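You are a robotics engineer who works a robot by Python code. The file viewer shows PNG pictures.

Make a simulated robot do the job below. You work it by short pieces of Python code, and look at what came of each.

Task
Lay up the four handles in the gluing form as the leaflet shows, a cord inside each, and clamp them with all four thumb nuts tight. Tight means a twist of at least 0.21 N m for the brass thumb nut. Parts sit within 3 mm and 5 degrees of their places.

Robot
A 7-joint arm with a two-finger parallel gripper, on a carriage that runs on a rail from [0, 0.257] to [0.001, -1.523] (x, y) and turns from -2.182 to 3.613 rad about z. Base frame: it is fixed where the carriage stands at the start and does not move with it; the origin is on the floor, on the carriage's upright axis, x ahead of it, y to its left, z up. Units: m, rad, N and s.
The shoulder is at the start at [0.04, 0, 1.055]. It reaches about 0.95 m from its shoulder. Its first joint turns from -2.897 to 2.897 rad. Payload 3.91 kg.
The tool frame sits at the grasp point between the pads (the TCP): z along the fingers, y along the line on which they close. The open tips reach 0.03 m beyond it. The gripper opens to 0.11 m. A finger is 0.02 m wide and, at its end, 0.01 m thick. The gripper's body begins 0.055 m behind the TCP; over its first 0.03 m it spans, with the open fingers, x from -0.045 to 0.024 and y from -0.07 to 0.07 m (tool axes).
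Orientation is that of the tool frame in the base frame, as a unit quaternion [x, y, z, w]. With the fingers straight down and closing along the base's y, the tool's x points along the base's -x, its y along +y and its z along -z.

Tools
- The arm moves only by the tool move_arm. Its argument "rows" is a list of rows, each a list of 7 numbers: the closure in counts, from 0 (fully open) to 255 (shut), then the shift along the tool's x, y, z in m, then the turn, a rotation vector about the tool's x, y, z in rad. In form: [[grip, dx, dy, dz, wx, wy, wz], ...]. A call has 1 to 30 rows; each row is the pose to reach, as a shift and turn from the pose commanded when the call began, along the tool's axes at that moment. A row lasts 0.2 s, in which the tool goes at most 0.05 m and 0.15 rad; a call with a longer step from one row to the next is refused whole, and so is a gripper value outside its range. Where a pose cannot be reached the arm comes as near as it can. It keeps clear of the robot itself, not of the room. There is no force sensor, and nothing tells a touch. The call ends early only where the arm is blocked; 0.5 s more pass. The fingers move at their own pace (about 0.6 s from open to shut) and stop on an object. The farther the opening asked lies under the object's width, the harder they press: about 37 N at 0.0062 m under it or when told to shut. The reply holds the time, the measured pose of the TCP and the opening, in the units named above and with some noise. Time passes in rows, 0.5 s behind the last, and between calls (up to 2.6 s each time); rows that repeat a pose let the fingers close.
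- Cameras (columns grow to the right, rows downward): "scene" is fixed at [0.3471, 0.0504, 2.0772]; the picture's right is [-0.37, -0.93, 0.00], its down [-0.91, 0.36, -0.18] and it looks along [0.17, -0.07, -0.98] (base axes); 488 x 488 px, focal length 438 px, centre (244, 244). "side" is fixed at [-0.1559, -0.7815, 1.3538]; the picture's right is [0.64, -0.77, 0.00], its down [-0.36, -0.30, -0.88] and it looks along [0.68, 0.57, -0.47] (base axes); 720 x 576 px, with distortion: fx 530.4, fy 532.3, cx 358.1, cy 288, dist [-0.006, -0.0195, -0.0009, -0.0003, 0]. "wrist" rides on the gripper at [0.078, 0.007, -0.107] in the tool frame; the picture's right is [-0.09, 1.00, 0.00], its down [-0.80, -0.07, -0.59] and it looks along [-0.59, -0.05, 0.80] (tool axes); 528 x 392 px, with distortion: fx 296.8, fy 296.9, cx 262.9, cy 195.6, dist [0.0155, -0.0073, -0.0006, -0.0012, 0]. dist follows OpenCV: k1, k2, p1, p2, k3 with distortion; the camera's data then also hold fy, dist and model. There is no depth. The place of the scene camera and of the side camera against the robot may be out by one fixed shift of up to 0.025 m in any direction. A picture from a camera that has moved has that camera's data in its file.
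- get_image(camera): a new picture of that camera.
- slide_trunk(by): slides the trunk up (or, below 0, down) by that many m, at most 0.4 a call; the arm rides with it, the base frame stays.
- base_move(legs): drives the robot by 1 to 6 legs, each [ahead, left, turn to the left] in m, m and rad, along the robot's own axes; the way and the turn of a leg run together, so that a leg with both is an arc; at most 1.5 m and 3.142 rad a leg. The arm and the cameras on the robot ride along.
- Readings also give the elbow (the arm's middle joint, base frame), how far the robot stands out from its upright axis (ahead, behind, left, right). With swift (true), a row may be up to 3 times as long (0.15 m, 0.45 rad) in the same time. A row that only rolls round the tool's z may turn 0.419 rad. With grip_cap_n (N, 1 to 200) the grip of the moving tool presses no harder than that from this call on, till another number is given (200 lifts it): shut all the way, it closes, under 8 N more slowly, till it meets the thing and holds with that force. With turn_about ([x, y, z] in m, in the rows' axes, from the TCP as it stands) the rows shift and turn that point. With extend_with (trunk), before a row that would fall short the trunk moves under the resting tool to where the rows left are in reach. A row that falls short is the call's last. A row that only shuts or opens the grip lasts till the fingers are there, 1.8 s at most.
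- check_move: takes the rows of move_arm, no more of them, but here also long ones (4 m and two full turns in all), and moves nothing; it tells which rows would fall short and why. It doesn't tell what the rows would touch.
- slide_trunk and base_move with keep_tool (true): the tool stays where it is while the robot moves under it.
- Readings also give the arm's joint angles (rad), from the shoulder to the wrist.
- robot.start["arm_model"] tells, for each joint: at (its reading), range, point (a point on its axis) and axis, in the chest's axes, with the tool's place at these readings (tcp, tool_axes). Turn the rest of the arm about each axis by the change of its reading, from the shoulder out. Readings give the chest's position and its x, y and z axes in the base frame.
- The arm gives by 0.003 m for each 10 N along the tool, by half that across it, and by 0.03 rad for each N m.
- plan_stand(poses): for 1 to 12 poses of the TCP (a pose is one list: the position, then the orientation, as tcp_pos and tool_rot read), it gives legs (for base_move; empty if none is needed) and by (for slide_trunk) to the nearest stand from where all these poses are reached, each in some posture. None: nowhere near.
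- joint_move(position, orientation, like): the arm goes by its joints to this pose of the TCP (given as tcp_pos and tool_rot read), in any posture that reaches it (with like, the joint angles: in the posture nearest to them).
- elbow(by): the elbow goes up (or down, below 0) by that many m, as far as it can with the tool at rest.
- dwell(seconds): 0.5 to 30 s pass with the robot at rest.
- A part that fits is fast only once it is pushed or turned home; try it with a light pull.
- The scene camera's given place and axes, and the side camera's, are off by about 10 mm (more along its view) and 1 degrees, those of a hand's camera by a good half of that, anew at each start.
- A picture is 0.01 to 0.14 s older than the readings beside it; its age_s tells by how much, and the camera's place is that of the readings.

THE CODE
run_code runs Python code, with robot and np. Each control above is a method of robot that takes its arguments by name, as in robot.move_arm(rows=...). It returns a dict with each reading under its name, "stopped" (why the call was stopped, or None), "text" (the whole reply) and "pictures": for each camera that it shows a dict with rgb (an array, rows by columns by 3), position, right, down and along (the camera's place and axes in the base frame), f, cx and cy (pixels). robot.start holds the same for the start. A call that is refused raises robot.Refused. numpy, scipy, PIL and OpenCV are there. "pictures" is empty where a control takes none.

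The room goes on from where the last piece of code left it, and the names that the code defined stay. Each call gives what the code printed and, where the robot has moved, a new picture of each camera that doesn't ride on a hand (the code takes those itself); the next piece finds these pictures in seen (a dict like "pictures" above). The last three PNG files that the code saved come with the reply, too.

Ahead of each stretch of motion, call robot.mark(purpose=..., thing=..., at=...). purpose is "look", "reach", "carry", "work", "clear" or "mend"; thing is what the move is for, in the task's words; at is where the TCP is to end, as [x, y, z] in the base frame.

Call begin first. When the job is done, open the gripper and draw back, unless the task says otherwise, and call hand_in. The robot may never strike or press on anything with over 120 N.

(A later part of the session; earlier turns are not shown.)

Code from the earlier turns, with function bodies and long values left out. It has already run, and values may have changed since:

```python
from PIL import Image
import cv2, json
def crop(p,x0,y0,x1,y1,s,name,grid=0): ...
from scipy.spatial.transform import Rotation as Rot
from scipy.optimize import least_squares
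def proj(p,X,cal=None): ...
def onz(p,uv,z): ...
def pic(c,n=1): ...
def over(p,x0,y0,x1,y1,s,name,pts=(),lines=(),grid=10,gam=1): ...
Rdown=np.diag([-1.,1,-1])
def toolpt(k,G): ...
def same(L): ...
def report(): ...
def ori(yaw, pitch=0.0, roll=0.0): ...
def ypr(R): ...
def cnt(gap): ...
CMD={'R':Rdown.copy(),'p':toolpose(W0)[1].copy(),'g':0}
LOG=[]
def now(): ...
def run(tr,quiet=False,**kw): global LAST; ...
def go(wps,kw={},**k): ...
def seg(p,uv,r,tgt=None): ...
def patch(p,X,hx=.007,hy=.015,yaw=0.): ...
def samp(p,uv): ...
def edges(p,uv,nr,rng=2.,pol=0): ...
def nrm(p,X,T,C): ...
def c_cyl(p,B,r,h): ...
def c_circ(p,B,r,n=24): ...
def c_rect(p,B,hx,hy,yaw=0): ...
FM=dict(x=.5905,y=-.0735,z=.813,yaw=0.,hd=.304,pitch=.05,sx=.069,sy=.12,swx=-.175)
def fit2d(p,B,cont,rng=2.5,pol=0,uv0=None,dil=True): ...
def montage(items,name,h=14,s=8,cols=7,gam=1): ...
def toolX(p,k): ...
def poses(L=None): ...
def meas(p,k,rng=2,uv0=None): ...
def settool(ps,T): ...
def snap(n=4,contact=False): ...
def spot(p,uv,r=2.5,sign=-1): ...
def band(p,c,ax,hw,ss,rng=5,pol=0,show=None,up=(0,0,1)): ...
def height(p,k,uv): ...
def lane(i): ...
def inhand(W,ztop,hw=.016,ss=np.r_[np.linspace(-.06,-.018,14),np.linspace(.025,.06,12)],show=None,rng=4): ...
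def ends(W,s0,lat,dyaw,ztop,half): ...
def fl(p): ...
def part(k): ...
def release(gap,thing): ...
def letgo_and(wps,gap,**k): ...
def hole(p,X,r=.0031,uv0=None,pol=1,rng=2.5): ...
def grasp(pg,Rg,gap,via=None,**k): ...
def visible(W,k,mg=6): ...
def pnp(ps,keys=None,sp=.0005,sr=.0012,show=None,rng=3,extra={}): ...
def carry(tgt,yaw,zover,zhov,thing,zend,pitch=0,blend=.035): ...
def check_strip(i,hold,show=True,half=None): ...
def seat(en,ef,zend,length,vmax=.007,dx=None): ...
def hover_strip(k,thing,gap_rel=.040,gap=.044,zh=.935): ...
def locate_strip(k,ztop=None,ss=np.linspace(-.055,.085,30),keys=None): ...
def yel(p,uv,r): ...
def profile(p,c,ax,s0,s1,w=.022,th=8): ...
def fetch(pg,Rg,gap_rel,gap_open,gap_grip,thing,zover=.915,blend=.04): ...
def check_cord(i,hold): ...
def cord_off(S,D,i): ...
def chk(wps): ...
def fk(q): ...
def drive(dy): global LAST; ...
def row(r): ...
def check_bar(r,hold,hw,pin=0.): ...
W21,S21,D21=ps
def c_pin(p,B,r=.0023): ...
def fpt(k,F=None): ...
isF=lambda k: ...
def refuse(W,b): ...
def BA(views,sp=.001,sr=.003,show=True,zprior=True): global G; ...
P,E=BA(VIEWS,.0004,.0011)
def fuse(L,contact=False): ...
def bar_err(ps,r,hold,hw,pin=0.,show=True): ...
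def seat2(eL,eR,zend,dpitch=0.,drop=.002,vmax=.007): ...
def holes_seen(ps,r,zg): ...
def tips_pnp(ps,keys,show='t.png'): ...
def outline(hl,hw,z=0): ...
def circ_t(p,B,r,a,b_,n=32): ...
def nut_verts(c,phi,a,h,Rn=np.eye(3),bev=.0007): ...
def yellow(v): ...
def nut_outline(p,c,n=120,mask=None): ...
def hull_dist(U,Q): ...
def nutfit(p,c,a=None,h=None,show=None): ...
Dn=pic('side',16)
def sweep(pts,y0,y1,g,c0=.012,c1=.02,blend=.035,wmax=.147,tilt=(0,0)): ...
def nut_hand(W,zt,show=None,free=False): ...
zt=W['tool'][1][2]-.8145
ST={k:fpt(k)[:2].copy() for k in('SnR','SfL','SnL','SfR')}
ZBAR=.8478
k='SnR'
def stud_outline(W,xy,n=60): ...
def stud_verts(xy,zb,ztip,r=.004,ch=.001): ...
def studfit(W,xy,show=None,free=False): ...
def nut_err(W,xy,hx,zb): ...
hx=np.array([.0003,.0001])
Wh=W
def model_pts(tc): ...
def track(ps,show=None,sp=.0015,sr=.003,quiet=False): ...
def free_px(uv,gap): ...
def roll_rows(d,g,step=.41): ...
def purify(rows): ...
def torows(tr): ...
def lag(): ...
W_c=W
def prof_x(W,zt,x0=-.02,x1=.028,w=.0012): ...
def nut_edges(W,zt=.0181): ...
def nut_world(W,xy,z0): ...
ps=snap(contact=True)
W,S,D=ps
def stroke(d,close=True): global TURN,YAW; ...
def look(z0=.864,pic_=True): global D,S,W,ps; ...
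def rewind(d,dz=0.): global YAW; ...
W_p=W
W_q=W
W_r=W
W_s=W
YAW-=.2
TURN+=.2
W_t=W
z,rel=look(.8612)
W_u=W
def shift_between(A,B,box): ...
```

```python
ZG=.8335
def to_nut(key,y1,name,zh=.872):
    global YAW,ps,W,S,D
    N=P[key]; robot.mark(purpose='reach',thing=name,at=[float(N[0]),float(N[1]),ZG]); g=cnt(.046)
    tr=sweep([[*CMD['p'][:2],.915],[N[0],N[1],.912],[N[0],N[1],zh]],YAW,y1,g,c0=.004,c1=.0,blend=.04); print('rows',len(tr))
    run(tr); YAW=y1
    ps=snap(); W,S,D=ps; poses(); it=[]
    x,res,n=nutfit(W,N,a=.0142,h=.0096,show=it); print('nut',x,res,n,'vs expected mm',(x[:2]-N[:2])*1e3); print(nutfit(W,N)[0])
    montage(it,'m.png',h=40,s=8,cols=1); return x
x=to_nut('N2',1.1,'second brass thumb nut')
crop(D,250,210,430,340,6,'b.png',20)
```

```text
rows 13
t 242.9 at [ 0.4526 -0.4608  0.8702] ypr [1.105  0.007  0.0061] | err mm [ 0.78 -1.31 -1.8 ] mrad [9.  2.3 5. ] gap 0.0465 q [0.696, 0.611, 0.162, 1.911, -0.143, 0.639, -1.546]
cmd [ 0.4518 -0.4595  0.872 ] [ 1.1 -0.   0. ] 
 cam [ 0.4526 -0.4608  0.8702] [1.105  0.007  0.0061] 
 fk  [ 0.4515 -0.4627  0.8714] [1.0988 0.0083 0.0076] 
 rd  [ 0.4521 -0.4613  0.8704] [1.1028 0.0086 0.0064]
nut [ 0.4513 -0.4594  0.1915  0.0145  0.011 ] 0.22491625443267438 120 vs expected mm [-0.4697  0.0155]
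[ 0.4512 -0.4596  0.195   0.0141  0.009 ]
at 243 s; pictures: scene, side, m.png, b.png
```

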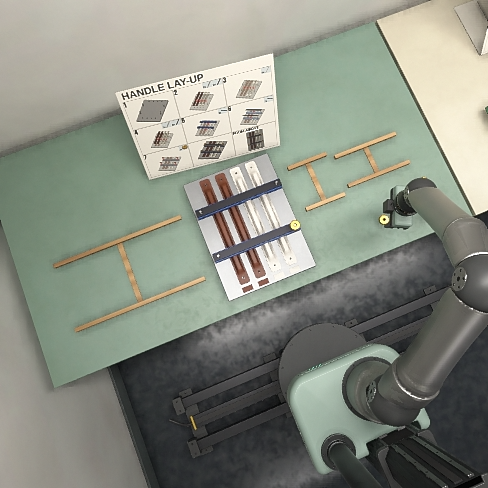

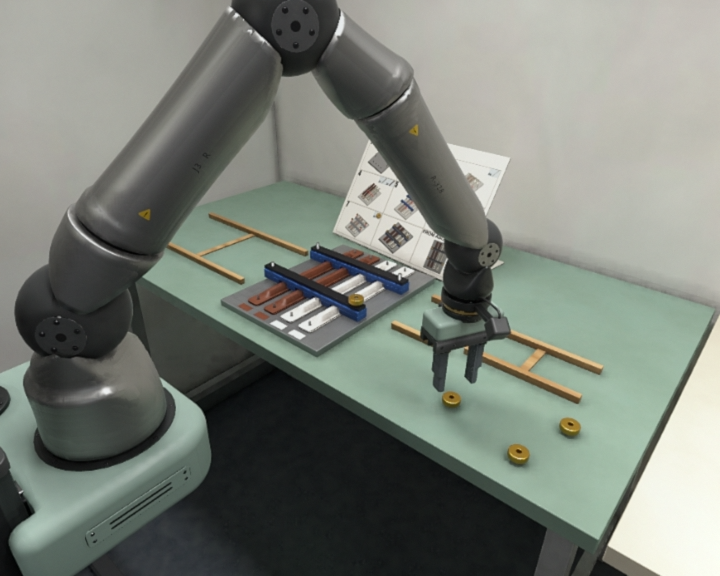

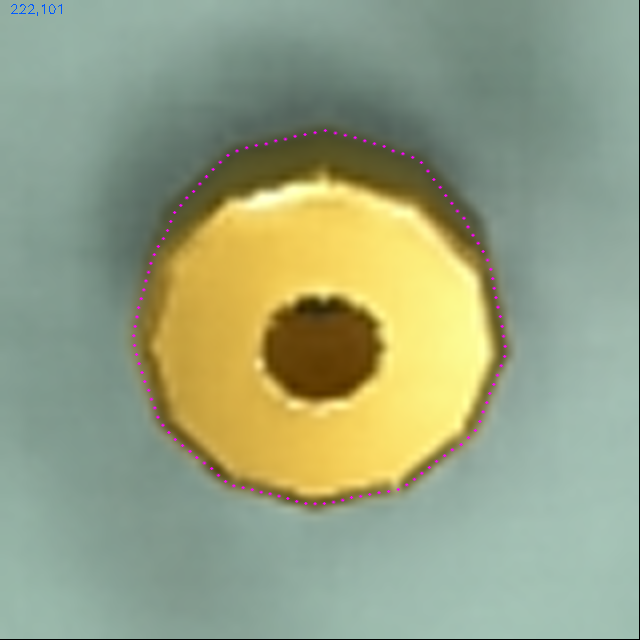

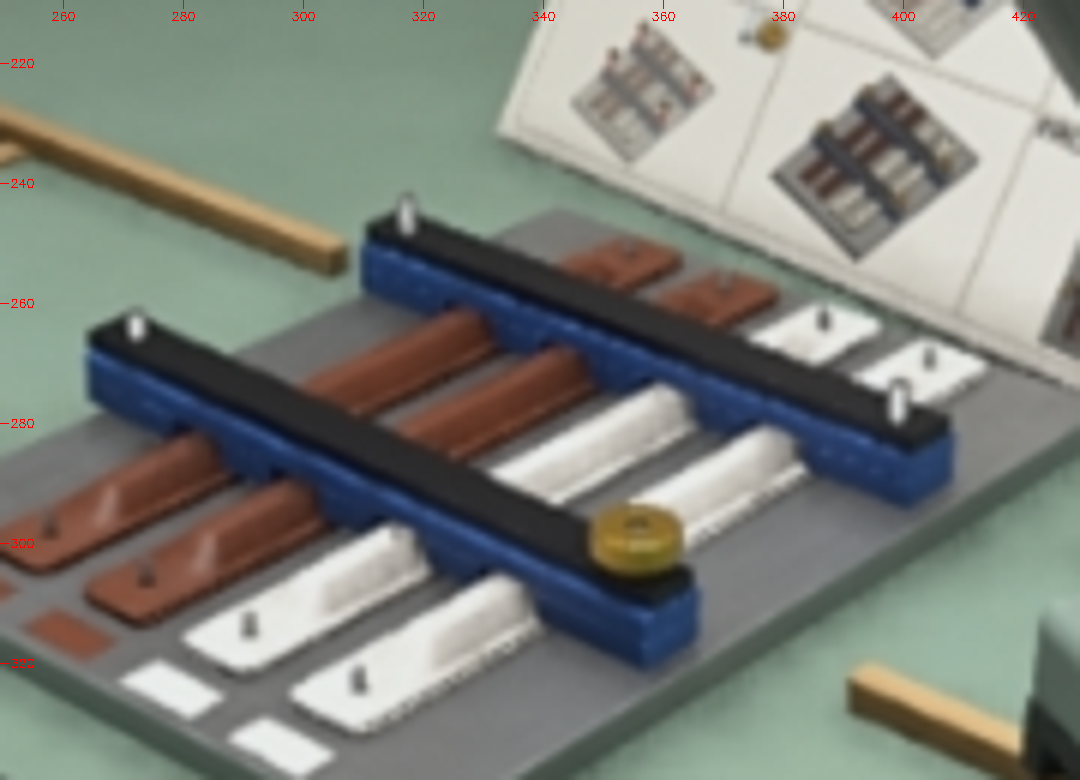

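```python
Dn2=pic('side',16)
def tshift(A,B,box):
    x0,y0,x1,y1=box; a=cv2.cvtColor(A['rgb'],cv2.COLOR_RGB2GRAY).astype(np.float32); b=cv2.cvtColor(B['rgb'],cv2.COLOR_RGB2GRAY).astype(np.float32)
    M=np.array([[1,0,x0],[0,1,y0]],np.float32); cc,M=cv2.findTransformECC(a[y0:y1,x0:x1].copy(),b,M,cv2.MOTION_TRANSLATION,(3,100,1e-6),None,1); return round(cc,3),np.round(M[:,2]-[x0,y0],2)
for nm,box in(('near bar left end',(260,259,270,272)),('near caul left end',(260,270,272,282)),('far bar left end',(305,241,314,258)),('near caul right end',(352,311,370,324)),('plate corner',(305,345,330,360)),('brown strip near',(245,292,275,307)),('white strip near',(295,315,325,335))):
    print(nm,tshift(Dn,Dn2,box))
print('px per mm of height',proj(Dn,np.array([.53,.05,.851]))[0]-proj(Dn,np.array([.53,.05,.85]))[0])
montage([(Dn,'before',np.array([276,272])),(Dn2,'after',np.array([276,272]))],'m.png',h=18,s=18,cols=2,gam=.7)
```

```text
near bar left end (0.993, array([-0.18, -1.01]))
near caul left end (0.979, array([-0.01, -1.39]))
far bar left end (0.737, array([2.24, 2.81]))
near caul right end (0.986, array([ 0.11, -0.08]))
plate corner (0.988, array([0.06, 0.06]))
brown strip near (0.995, array([-0.02,  0.02]))
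white strip near (0.994, array([-0.12, -0.14]))
px per mm of height [-0.031  -0.4135]
at 243 s; pictures: m.png
```

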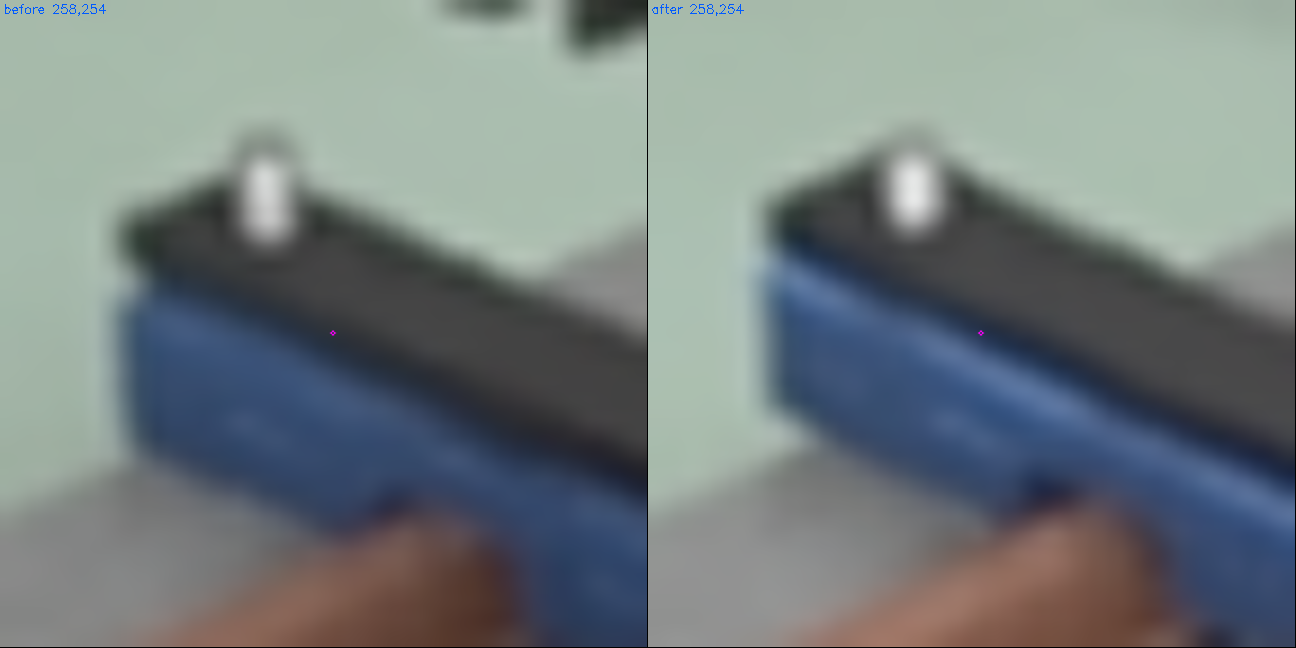

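```python
def edge_h(p,x,z,ys,rng=3.5,chan='blue',pol=1):
    out=[]
    for y in ys:
        dz=np.arange(-.008,.008,.0001); yy=y+np.linspace(-.004,.004,7)
        X=np.stack(np.broadcast_arrays(x,yy[None,:],z+dz[:,None]),-1); v=samp(p,proj(p,X.reshape(-1,3)).reshape(len(dz),7,2)).mean(1)
        s=(v[:,2]-v[:,0])/(v.sum(1)+30) if chan=='blue' else v.mean(1)
        g=pol*(s[24:]-s[:-24]); j=g.argmax(); w=np.clip(g-.6*g[j],0,None); out.append((w*dz[12:-12]).sum()/w.sum()*1e3)
    return np.round(out,2)
ys=np.array([.055,.04,.025,-.0225,-.073,-.123,-.17,-.185,-.2])
for r,xx in(('n',.5302),('f',.6703)):
    for nm,p in(('D21',D21),('before',Dn),('after',Dn2)):
        print(r,nm,'caul bottom',edge_h(p,xx-.016,FM['z']+.001,ys))
for nm,p in(('before',Dn),('after',Dn2)):
    print(nm,'bar far top edge',edge_h(p,.5309+.0107,ZBAR,np.array([.055,.03,.0,-.07,-.12,-.145]),chan='lum'))
a=np.vstack([cv2.resize(p['rgb'][255:328,258:374],None,fx=8,fy=8,interpolation=cv2.INTER_CUBIC) for p in(Dn,Dn2)]); Image.fromarray((255*(a/255.)**.7).astype(np.uint8)).save('a.png')
crop(W_c,0,90,300,200,4,'b.png',20); crop(W_p,0,90,300,260,4,'c.png',20)
```

```text
n D21 caul bottom [ 4.08 -6.25  0.81 -2.77 -6.59 -2.02 -4.15 -2.23 -2.29]
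n before caul bottom [5.47 5.86 4.7  4.47 5.64 5.75 5.84 6.04 5.74]
n after caul bottom [ 6.11 -1.32  3.63  5.97  6.16  5.91  6.03  5.97  5.81]
f D21 caul bottom [ 4.94 -6.21 -0.27 -2.83 -6.71 -1.68  6.18 -6.15 -4.1 ]
f before caul bottom [5.62 4.67 5.76 4.93 5.3  5.57 5.63 5.66 5.86]
f after caul bottom [5.64 5.53 4.83 4.86 5.33 5.64 5.82 5.74 5.9 ]
before bar far top edge [-1.41 -0.45 -0.    0.8  -1.04 -0.94]
after bar far top edge [-1.24  1.73  1.29  0.39 -1.13 -1.1 ]
at 243 s; pictures: a.png, b.png, c.png
```

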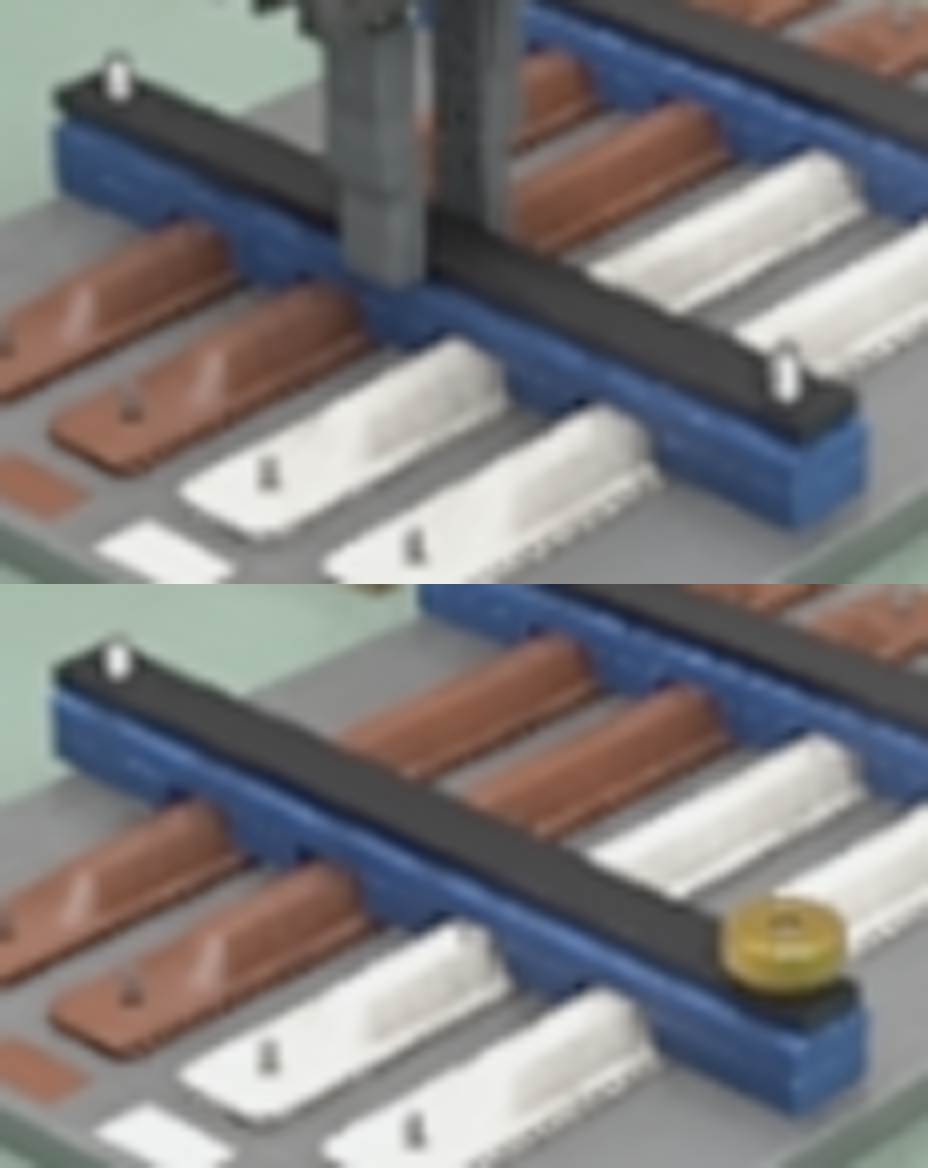

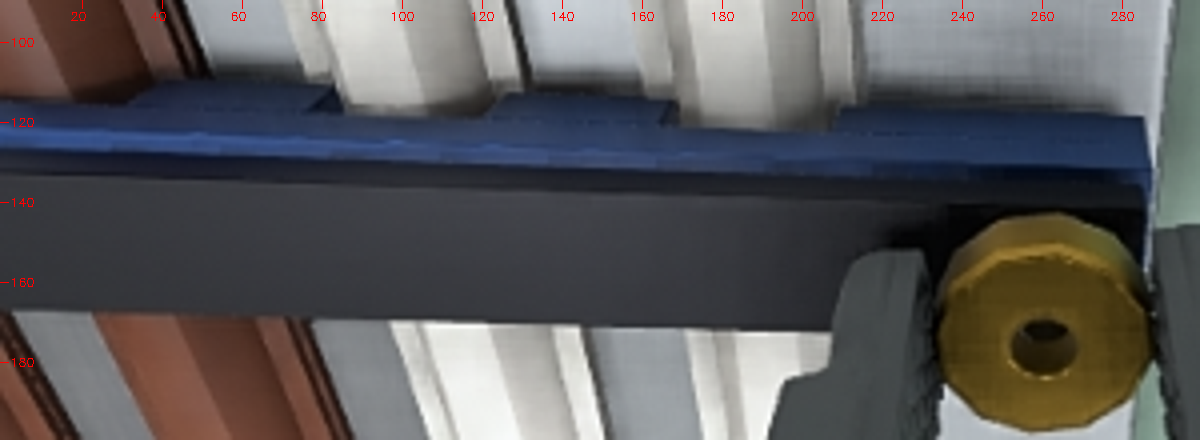

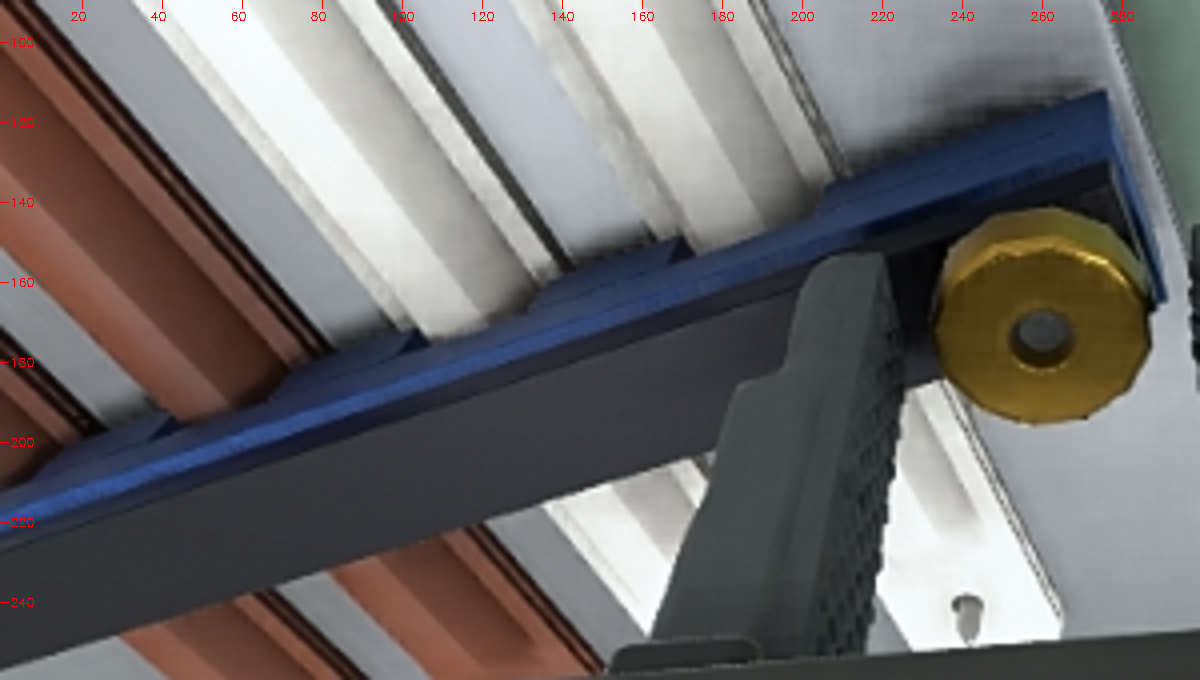

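```python
ys=np.array([.052,.04,.028,-.0225,-.073,-.123,-.17,-.185,-.2])
for r,xx in(('n',.5302),('f',.6703)):
    for nm,p in(('before',Dn),('after',Dn2)):
        print(r,nm,'caul bottom',edge_h(p,xx-.016,FM['z']+.008,ys))
def wrist_edge(W,x,z,ys,chan='lum',pol=1,rng=.006):
    out=[]
    for y in ys:
        dz=np.arange(-rng,rng,.00005); yy=y+np.linspace(-.003,.003,7)
        X=np.stack(np.broadcast_arrays(x,yy[None,:],z+dz[:,None]),-1); uv=proj(W,X.reshape(-1,3)).reshape(len(dz),7,2)
        if not free_px(uv[len(dz)//2,3][None],.04)[0]: out.append(np.nan); continue
        v=samp(W,uv).mean(1); s=v.mean(1); g=pol*(s[24:]-s[:-24]); j=g.argmax(); w=np.clip(g-.6*g[j],0,None); out.append((w*dz[12:-12]).sum()/w.sum()*1e3)
    return np.round(out,2)
yy=np.array([-.165,-.15,-.125,-.1,-.075,-.05])
for nm,t_ in(('W_b',0),('W_d',5.8),('W_c',5.8),('W_e',11.5),('W_f',11.5),('W_h',17.6),('W_i',18.4),('W_j',18.4),('W_o',24.5),('W_p',24.5)):
    print(nm,t_,wrist_edge(globals()[nm],.5309-.0107,ZBAR,yy))
for nm,t_ in(('W_l',20.5),('W_r',26.6),('W_s',26.9),('W_t',27.1),('W_u',27.1)):
    print(nm,t_,wrist_edge(globals()[nm],.5309+.0107,ZBAR,yy))
```

```text
n before caul bottom [-0.4  -0.1  -0.73 -2.08 -0.62 -0.52 -0.19 -0.19 -0.72]
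n after caul bottom [ 4.77  3.37  3.46  0.78  0.85  0.28  0.08 -0.37 -0.66]
f before caul bottom [ 0.02  0.78 -1.44 -1.9  -1.29 -0.85 -0.71 -0.74 -0.56]
f after caul bottom [-0.38 -0.77 -1.59 -1.97 -1.26 -0.61 -0.17 -0.39 -0.4 ]
W_b 0 [  nan   nan -0.05 -0.05  0.23  0.35]
W_d 5.8 [  nan   nan -0.05 -0.08  0.13 -0.04]
W_c 5.8 [  nan  0.19 -0.11 -0.19  3.97 -0.04]
W_e 11.5 [  nan -0.14  0.03 -0.02  2.8  -0.29]
W_f 11.5 [  nan  0.11 -0.02 -0.13  2.59   nan]
W_h 17.6 [  nan -0.15 -0.04 -0.07  5.22   nan]
W_i 18.4 [  nan   nan   nan -0.23  0.15   nan]
W_j 18.4 [  nan   nan   nan -0.23  0.17   nan]
W_o 24.5 [  nan   nan -0.07 -0.03  0.03  0.65]
W_p 24.5 [  nan   nan -0.14  0.02  0.12  1.28]
W_l 20.5 [  nan   nan   nan -1.53   nan   nan]
W_r 26.6 [nan nan nan nan nan nan]
W_s 26.9 [  nan   nan -0.54 -0.3    nan   nan]
W_t 27.1 [  nan   nan -0.38  0.    0.15  0.4 ]
W_u 27.1 [  nan   nan -0.38 -0.19  0.15  1.54]
at 243 s; pictures: none, as the robot has not moved
```

```python
def take_nut(x,name):
    global YAW,ps,W,S,D,zt,hx
    Rt,pt=W['tool']; c=pt+Rt@[0,0,.02]; d=x[:2]-c[:2]
    y1=YAW+((x[2]-ypr(Rt)[0]+np.pi/12)%(np.pi/6)-np.pi/12); pg=np.array([*(CMD['p'][:2]+d),ZG]); g=CMD['g']; p0=CMD['p'].copy()
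    robot.mark(purpose='reach',thing=name,at=fl(pg)); print('trim mm',d*1e3,'yaw',y1)
    tr=[]
    for fz,fy in((.15,.35),(.5,.85),(.8,1),(.95,1),(1,1)):
        p=p0+(pg-p0)*np.array([fy,fy,fz]); tr.append((p,ori(YAW+(y1-YAW)*fy),g))
    tr+=[(pg,ori(y1),255)]
    run(tr,grip_cap_n=30); YAW=y1
    ps=snap(); W,S,D=ps; zt=W['tool'][1][2]-.8145; print('zt',zt)
    x_,h_=nut_hand(W,zt,'a.png',True); hx=h_[:2]
take_nut(x,'second brass thumb nut')
```

```text
trim mm [-0.5333  1.8766] yaw 1.2377611469731287
t 245.3 at [ 0.4531 -0.4579  0.8318] ypr [1.2466 0.0053 0.008 ] | err mm [ 1.88 -0.29 -1.74] mrad [7.6 5.8 8.9] gap 0.0285 q [0.705, 0.689, 0.178, 1.916, -0.201, 0.562, -1.637]
zt 0.01845304742918541
nut in hand xy mm [ 0.69 -0.16] flat -0.006 a,h [14.3   8.89] res 0.12 | hole [0.73 0.07] 0.4052162246854246
at 245 s; pictures: scene, side, a.png
```

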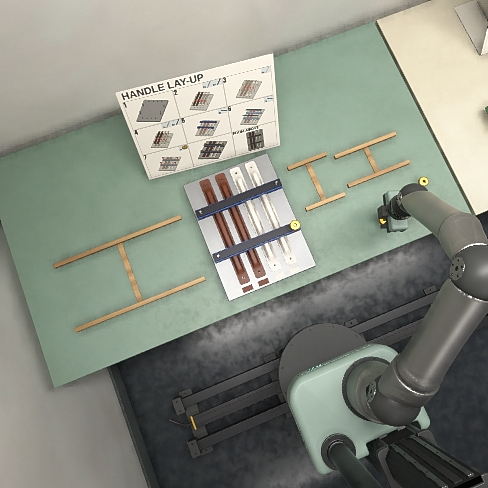

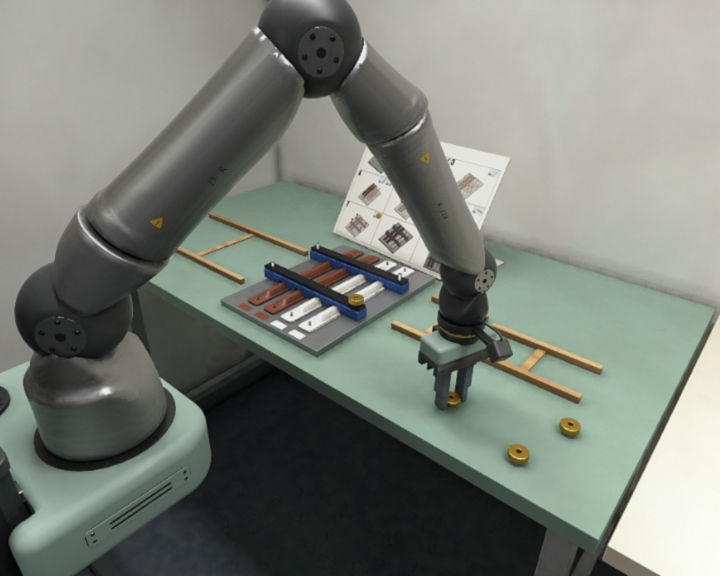

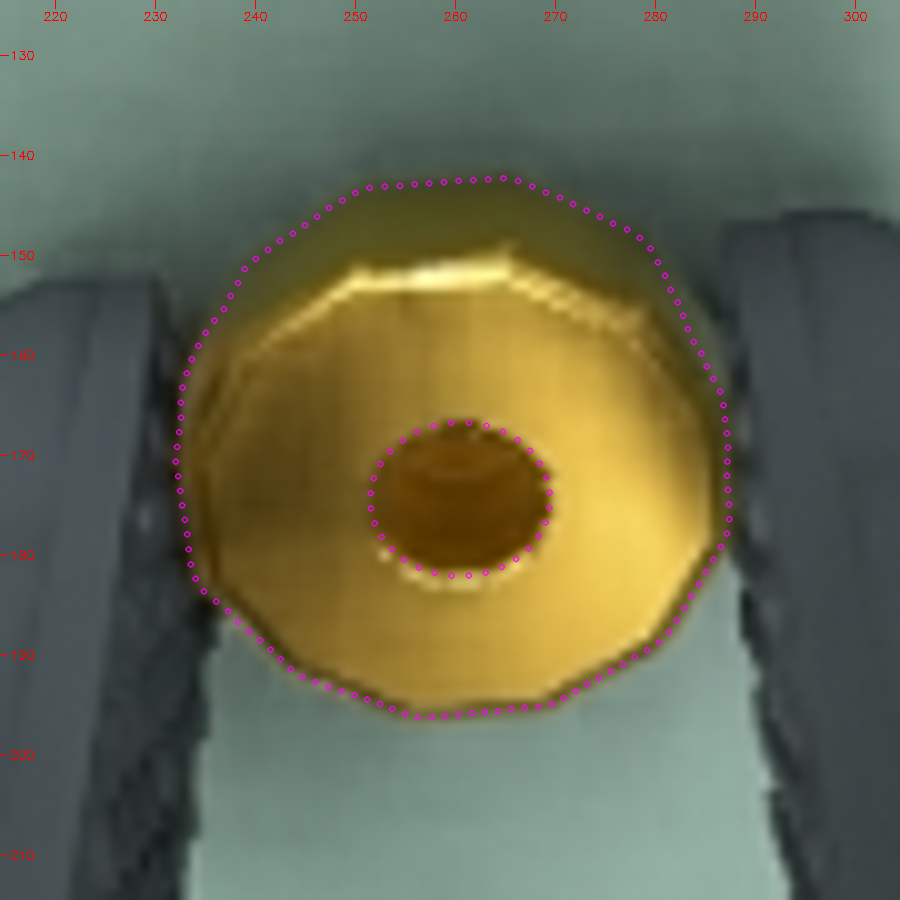

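```python
def to_stud(key,y1,name):
    global YAW,ps,W,S,D,k
    k=key; robot.mark(purpose='carry',thing=name,at=[*fl(ST[k]),.885])
    xy=ST[k]-(ori(y1)@[hx[0],hx[1],0])[:2]+[.0003,.0003]
    tr=sweep([[*CMD['p'][:2],.92],[*xy,.926]],YAW,y1,255,c0=.004,c1=.0,blend=.06); print('rows',len(tr))
    print(robot.check_move(rows=torows(tr[:30]))['text'])
    run(tr); YAW=y1
    ps=snap(); W,S,D=ps; poses()
to_stud('SnL',3.75,'second brass thumb nut')
T0=W['tool']
def measure_hover():
    s1=studfit(W,ST[k],'b.png'); print('fused: nut-stud mm',nut_err(W,s1,hx,zt+.014)*1e3,'known',nut_err(W,ST[k],hx,zt+.014)*1e3)
    track(ps,'a.png'); s1=studfit(W,ST[k]); print('tracked: nut-stud mm',nut_err(W,s1,hx,zt+.014)*1e3,'known',nut_err(W,ST[k],hx,zt+.014)*1e3)
    nut_hand(W,zt,None,True)
measure_hover()
```

```text
rows 19
every row is in reach
t 249.5 at [0.5284 0.0457 0.9266] ypr [-2.5243 -0.0048 -0.0093] | err mm [-1.38 -1.09  0.6 ] mrad [10.4  1.4  8.9] gap 0.0285 q [0.11, 0.789, 0.834, 1.672, -0.668, 0.986, -2.796]
cmd [0.5298 0.0468 0.926 ] [-2.5332 -0.      0.    ] 
 cam [0.5284 0.0457 0.9266] [-2.5243 -0.0048 -0.0093] 
 fk  [0.5291 0.0436 0.928 ] [-2.5285 -0.0045 -0.0104] 
 rd  [0.5284 0.0454 0.9283] [-2.5259 -0.003  -0.0095]
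stud seen - known mm [-0.83 -1.18] r 3.37 tip 0.858 res 0.37
fused: nut-stud mm [ 0.1462 -0.0868] known [-0.6818 -1.2664]
track n 178 corr [ 2.33  1.11  2.36  6.62  3.95 -0.41] sig [0.44 0.2  0.47 2.25 2.5  1.52] res 0.17 -> [0.5312 0.046  0.9299] [-2.5277 -0.0046 -0.0173]
stud seen - known mm [ 0.32 -0.1 ] r 3.32 tip 0.858 res 0.31
tracked: nut-stud mm [1.2034 0.1557] known [1.5211 0.0572]
nut in hand xy mm [-15.33  -1.44] flat -0.192 a,h [15.67 39.4 ] res 0.67 | hole [-15.06  -1.09] -0.2766812731871473
at 250 s; pictures: scene, side, b.png, a.png
```

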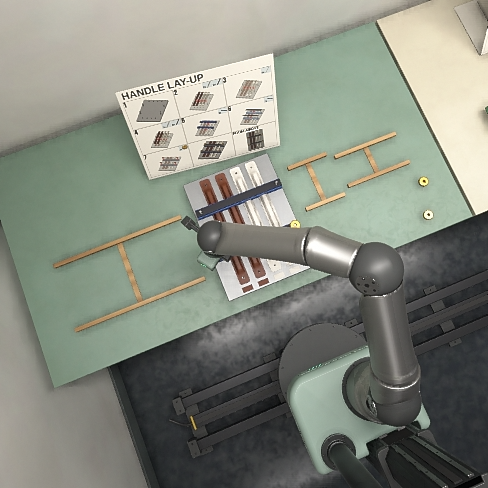

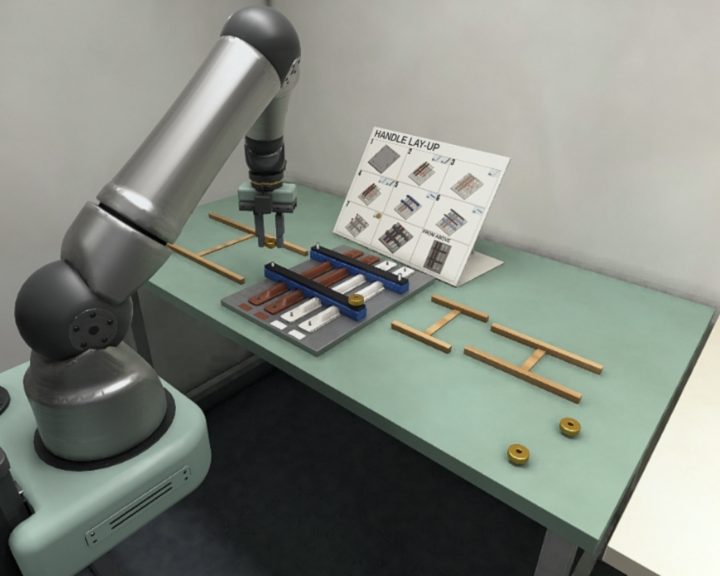

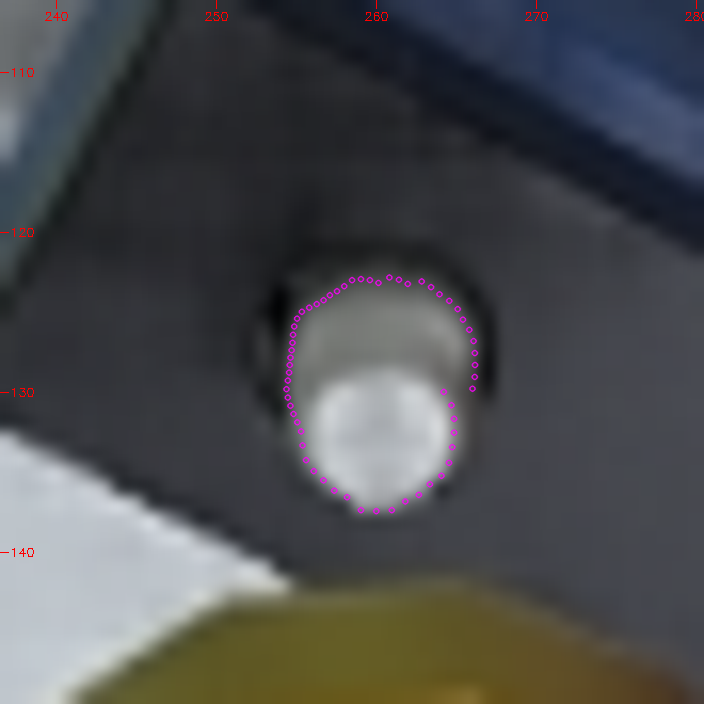

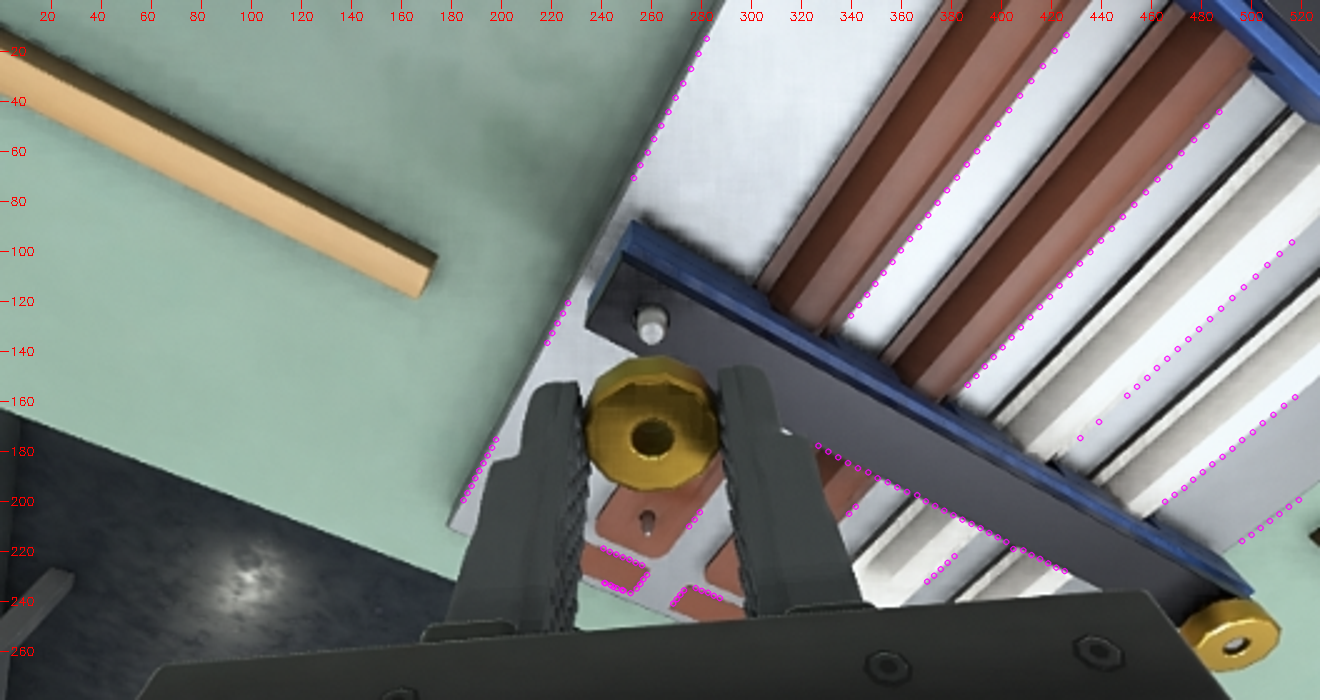

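```python
_model_pts=model_pts
def model_pts(tc):
    X,T,G=_model_pts(tc); m=(G!=2)&(G!=3); return X[m],T[m],G[m]
def tip_seen(W,xy,ztip,show=None,pol=0):
    X=np.array([*xy,ztip]); m,dl,ct=fit2d(W,X,c_circ(W,X,.003),2.5,pol,dil=.4)
    q=onz(W,m,ztip)[:2]; print('tip px',m,'dil',round(dl,2),'seen-known mm',np.round((q-xy)*1e3,2))
    if show: over(W,int(m[0])-18,int(m[1])-20,int(m[0])+18,int(m[1])+16,18,show,pts=ct)
    return q
settool(ps,T0); track(ps)
for z_ in(.858,.859,.860):
    q=tip_seen(W,ST[k],z_,'b.png',-1); print(z_,'nut-stud',nut_err(W,q,hx,zt+.014)*1e3)
print('known',nut_err(W,ST[k],hx,zt+.014)*1e3)
nut_edges(W,zt); nut_edges(Wh,.0181)
```

```text
track n 149 corr [1.68 0.99 2.62 8.22 0.84 1.38] sig [0.7  0.21 0.5  2.37 2.5  1.39] res 0.14 -> [0.5306 0.0459 0.9302] [-2.5259 -0.0081 -0.0168]
tip px [260.2268 132.9413] dil 0.13 seen-known mm [ 0.1 -0.2]
0.858 nut-stud [0.8699 0.1953]
tip px [260.2266 132.941 ] dil 0.12 seen-known mm [0.49 0.01]
0.859 nut-stud [ 0.4765 -0.0208]
tip px [260.2264 132.9406] dil 0.1 seen-known mm [0.89 0.23]
0.86 nut-stud [ 0.083  -0.2369]
known [ 0.97   -0.0068]
far -12.51 near 19.16 hole near rim 4.71 stud tip -3.83 tip-far 8.69 rim-tip 8.53
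far -13.26 near 18.92 hole near rim 4.96 stud tip -3.82 tip-far 9.43 rim-tip 8.78
at 250 s; pictures: b.png
```

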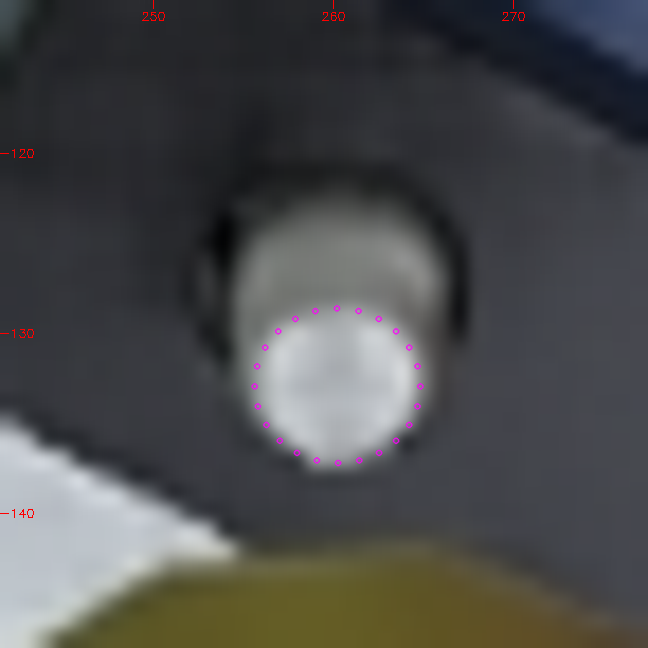

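```python
settool(ps,T0); print(T0[1],ypr(T0[0]))
for z_ in(.858,.859,.860):
    q=tip_seen(W,ST[k],z_,None,-1); print(z_,'nut-stud',nut_err(W,q,hx,zt+.014)*1e3)
pnp(ps,['sw0'],sp=.001,sr=.0015,show='b.png'); q=tip_seen(W,ST[k],.859,None,-1); print('nut-stud',nut_err(W,q,hx,zt+.014)*1e3)
for z_ in(.858,.859,.860): q=tip_seen(Wh,ST['SnR'],z_,'a.png',0)
```

```text
[0.5289 0.0449 0.9276] [-2.5273 -0.004  -0.0096]
tip px [260.2284 132.9428] dil 0.05 seen-known mm [-0.49 -1.2 ]
0.858 nut-stud [-0.1965 -0.0661]
tip px [260.2281 132.9424] dil 0.04 seen-known mm [-0.09 -0.98]
0.859 nut-stud [-0.5899 -0.2903]
tip px [260.2279 132.9421] dil 0.02 seen-known mm [ 0.3  -0.75]
0.86 nut-stud [-0.9834 -0.5144]
pnp ['sw0'] corr [-0.15  0.41 -0.02  0.1   0.03 -0.11] res px [-0.01 -0.  ] -> [0.5287 0.0453 0.9275] [-2.5274 -0.0041 -0.0097]
tip px [260.2283 132.9426] dil 0.04 seen-known mm [-0.24 -0.55]
nut-stud [-0.5969 -0.2983]
tip px [260.1108 135.2372] dil 0.27 seen-known mm [-0.62 -0.15]
tip px [260.0984 135.2422] dil 0.26 seen-known mm [-0.2  -0.36]
tip px [260.131  135.2869] dil 0.26 seen-known mm [ 0.18 -0.58]
at 250 s; pictures: b.png, a.png
```

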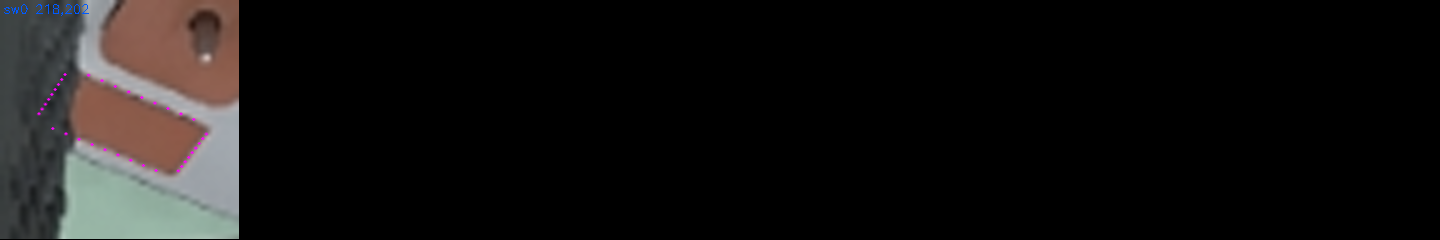

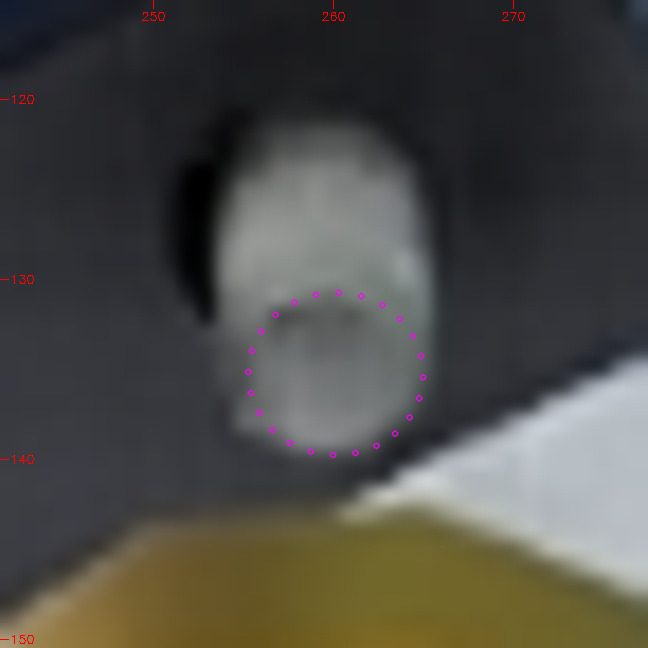

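```python
def put_on(e,zend):
    global ps,W,S,D,TURN
    xy=CMD['p'][:2]-e; R=CMD['R']
    run([(np.array([*xy,z]),R,255) for z in(.920,.909,.900,.894,.890,.8865,zend+.0015,zend)])
    ps=snap(contact=True); W,S,D=ps; poses(); TURN=0
    nut_edges(W,zt); crop(W,200,115,320,215,9,'a.png',10)
put_on(np.array([-.0003,-.0002]),.8817); W2_a=W
crop(D,245,225,305,285,14,'b.png',10)
```

```text
t 251.3 at [0.5286 0.0463 0.8853] ypr [-2.5286 -0.0089 -0.0072] | err mm [-1.46 -0.64  3.57] mrad [11.  -3.2  4.6] gap 0.0285 q [0.077, 0.848, 0.784, 1.688, -0.723, 0.913, -2.758]
cmd [0.5301 0.047  0.8817] [-2.5332 -0.      0.    ] 
 cam [0.5286 0.0463 0.8853] [-2.5286 -0.0089 -0.0072] 
 fk  [0.5295 0.0447 0.8861] [-2.5279 -0.0065 -0.0064] 
 rd  [0.5292 0.0458 0.8847] [-2.5279 -0.0081 -0.0058]
far -12.79 near 19.46 hole near rim 5.24 stud tip -3.64 tip-far 9.15 rim-tip 8.89
at 251 s; pictures: scene, side, a.png, b.png
```

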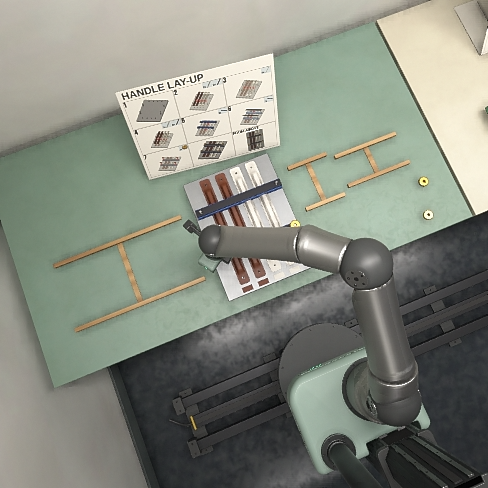

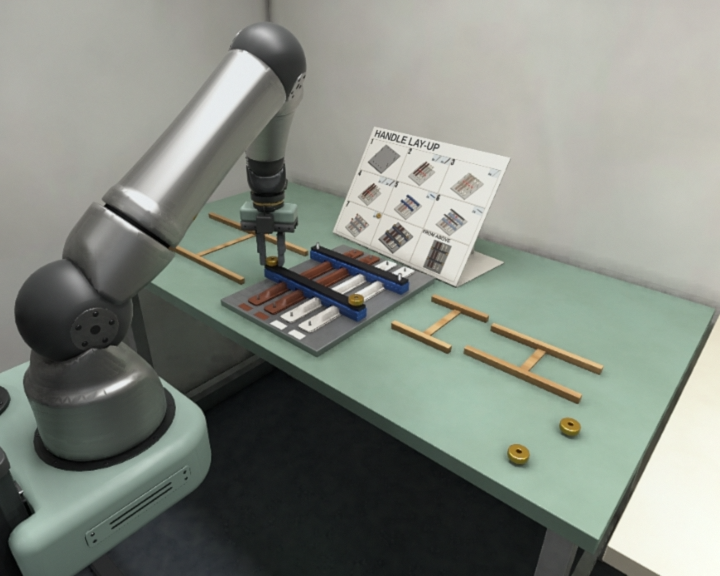

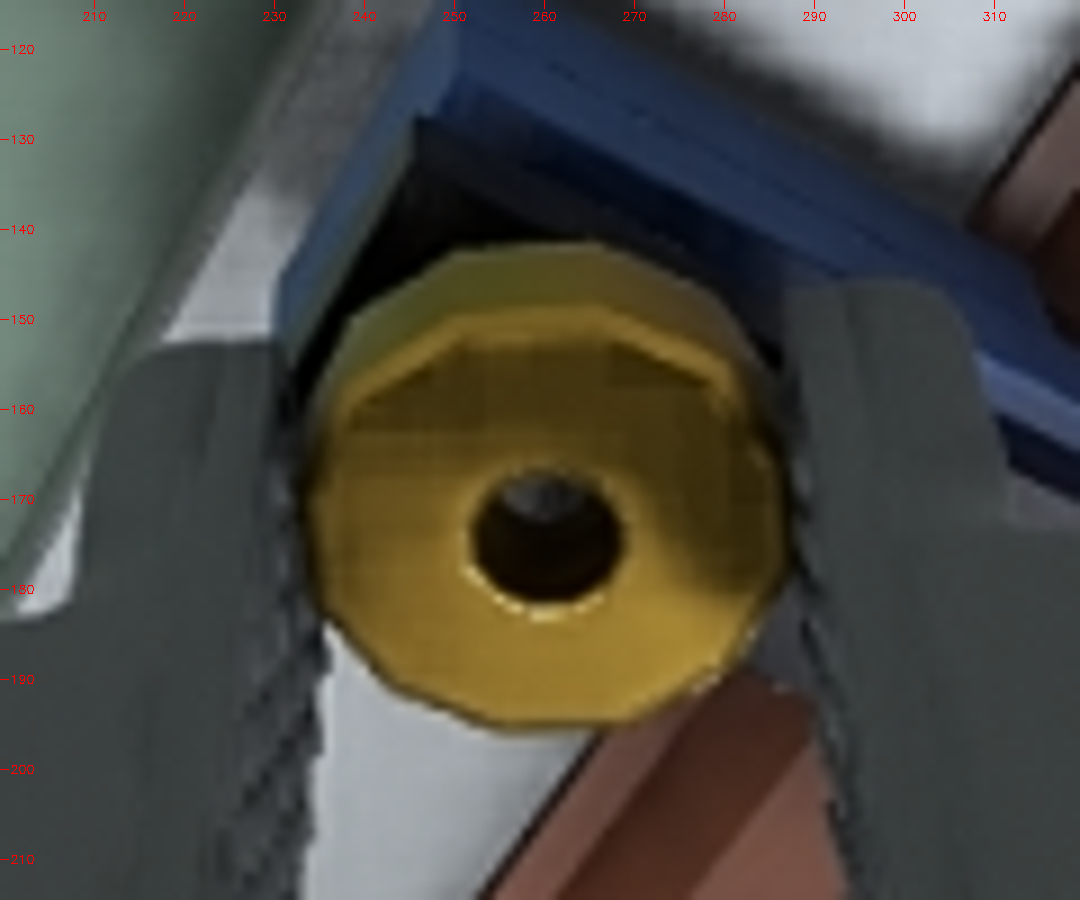

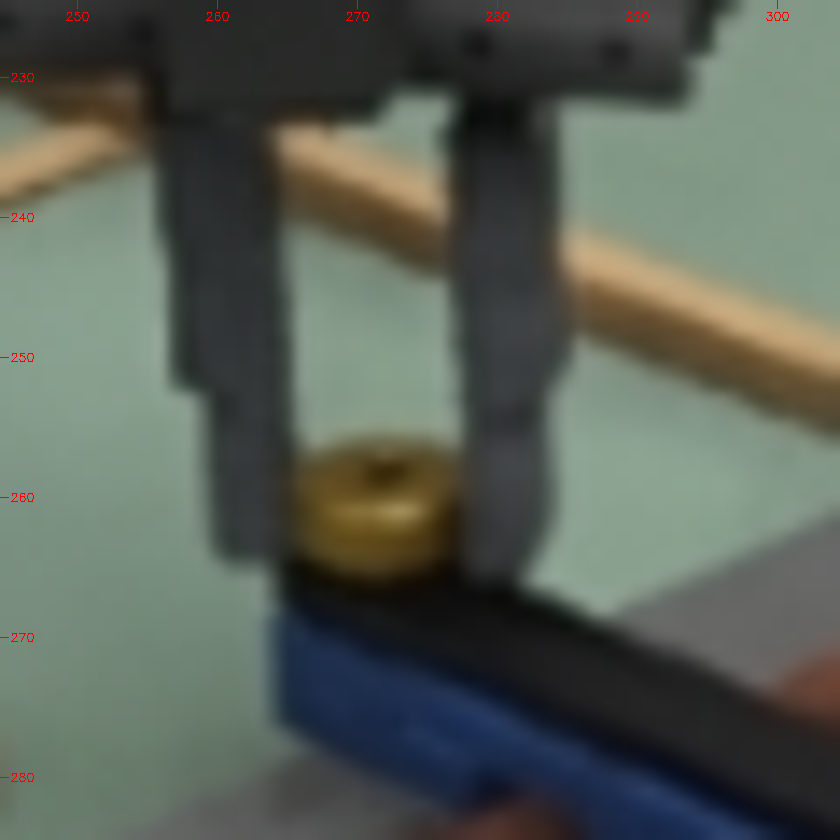

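```python
def yellow(v): return 110*(v[...,1]-v[...,2])/(v[...,1]+v[...,2]+25)
def flats(W):
    Rt,pt=W['tool']; Rn=Rt@Rdown.T; zt_=.019; c=pt+Rt@[0,0,zt_]; Q=nut_outline(W,c); q=Q-proj(W,c)[0]; Q=Q[abs(q[:,0])<abs(q[:,1])*1.3]; best=None
    for ph in np.arange(0,np.pi/6,np.pi/24):
        f=lambda x:np.r_[hull_dist(proj(W,nut_verts(pt+Rt@[x[0],x[1],zt_],x[2],x[3],.0096,Rn)),Q),x[1]/.0005*.2]
        s=least_squares(f,[0,0,ph,.0142],x_scale=[1e-3,1e-3,.05,1e-3],loss='soft_l1',f_scale=.2)
        if best is None or s.cost<best.cost: best=s
    x=best.x; return round((x[2]+np.pi/12)%(np.pi/6)-np.pi/12,3),np.round(x[:2]*1e3,2),round(np.median(abs(best.fun)),2)
def lag():
    L=LOG[-1]; Rf,pf=fk(L[4]['joint angles']); Rr=Rot.from_quat(L[4]['tool_rot']).as_matrix()
    f=lambda R:Rot.from_matrix(R@L[1].T).as_rotvec()[2]*1e3; a=np.array([f(L[3]),f(Rf)+4,f(Rr)+1])
    print('yaw lag mrad',np.round(a,1),'mean',round(a.mean(),1),'| z cmd',round(L[0][2],4),'cam,fk,rd',np.round([L[2][2],pf[2],L[4]['tcp_pos'][2]],4),'gap',L[4]['finger_gap']); return a.mean()
YS=np.array([.052,.04,.028,-.073,-.123,-.17,-.185,-.2])
def look(pic_=True,r=None):
    global ps,W,S,D
    ps=snap(contact=True); W,S,D=ps; a=lag(); print('flats,xy,res',flats(W),'turned',round(TURN,2),'yaw',round(YAW,2))
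    if r: print('caul bottom',edge_h(pic('side',8),row(r)[0]-.016,FM['z']+.008,YS))
    if pic_: crop(W,200,115,320,215,6,'a.png',10)
    return a
for w_ in(W_c,W_q,W_r,W_s,W_t,W2_a): print(flats(w_))
robot.mark(purpose='work',thing='second brass thumb nut',at=[*fl(ST[k]),.881])
FULL=13*np.pi/6
print(robot.check_move(rows=torows(roll_rows(-FULL,255)))['text'])
stroke(FULL,False); look(r='n'); W2_b=W
```

```text
(np.float64(0.012), array([-0.8 ,  0.26]), np.float64(0.26))
(np.float64(0.045), array([0.37, 0.13]), np.float64(0.25))
(np.float64(-0.187), array([-0.51,  0.07]), np.float64(0.18))
(np.float64(-0.04), array([-0.17, -0.15]), np.float64(0.15))
(np.float64(0.001), array([-0.11, -0.09]), np.float64(0.17))
(np.float64(-0.049), array([ 0.23, -0.06]), np.float64(0.44))
every row is in reach
t 255.4 at [0.5298 0.0473 0.8828] ypr [-3.0524 -0.0031 -0.0083] | err mm [-0.26  0.29  1.12] mrad [ 8.6 -2.4  4.4] gap 0.0285 q [-1.038, 0.878, -0.841, 1.688, 0.794, 0.946, 2.943]
yaw lag mrad [4.4 2.2 4.2] mean 3.6 | z cmd 0.8817 cam,fk,rd [0.8828 0.8847 0.8836] gap 0.0285
flats,xy,res (np.float64(0.017), array([-0.11, -0.1 ]), np.float64(0.18)) turned 6.81 yaw -3.06
caul bottom [ 3.97  3.57  3.29  0.88  0.19  0.04 -0.35 -0.77]
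at 255 s; pictures: scene, side, a.png
```

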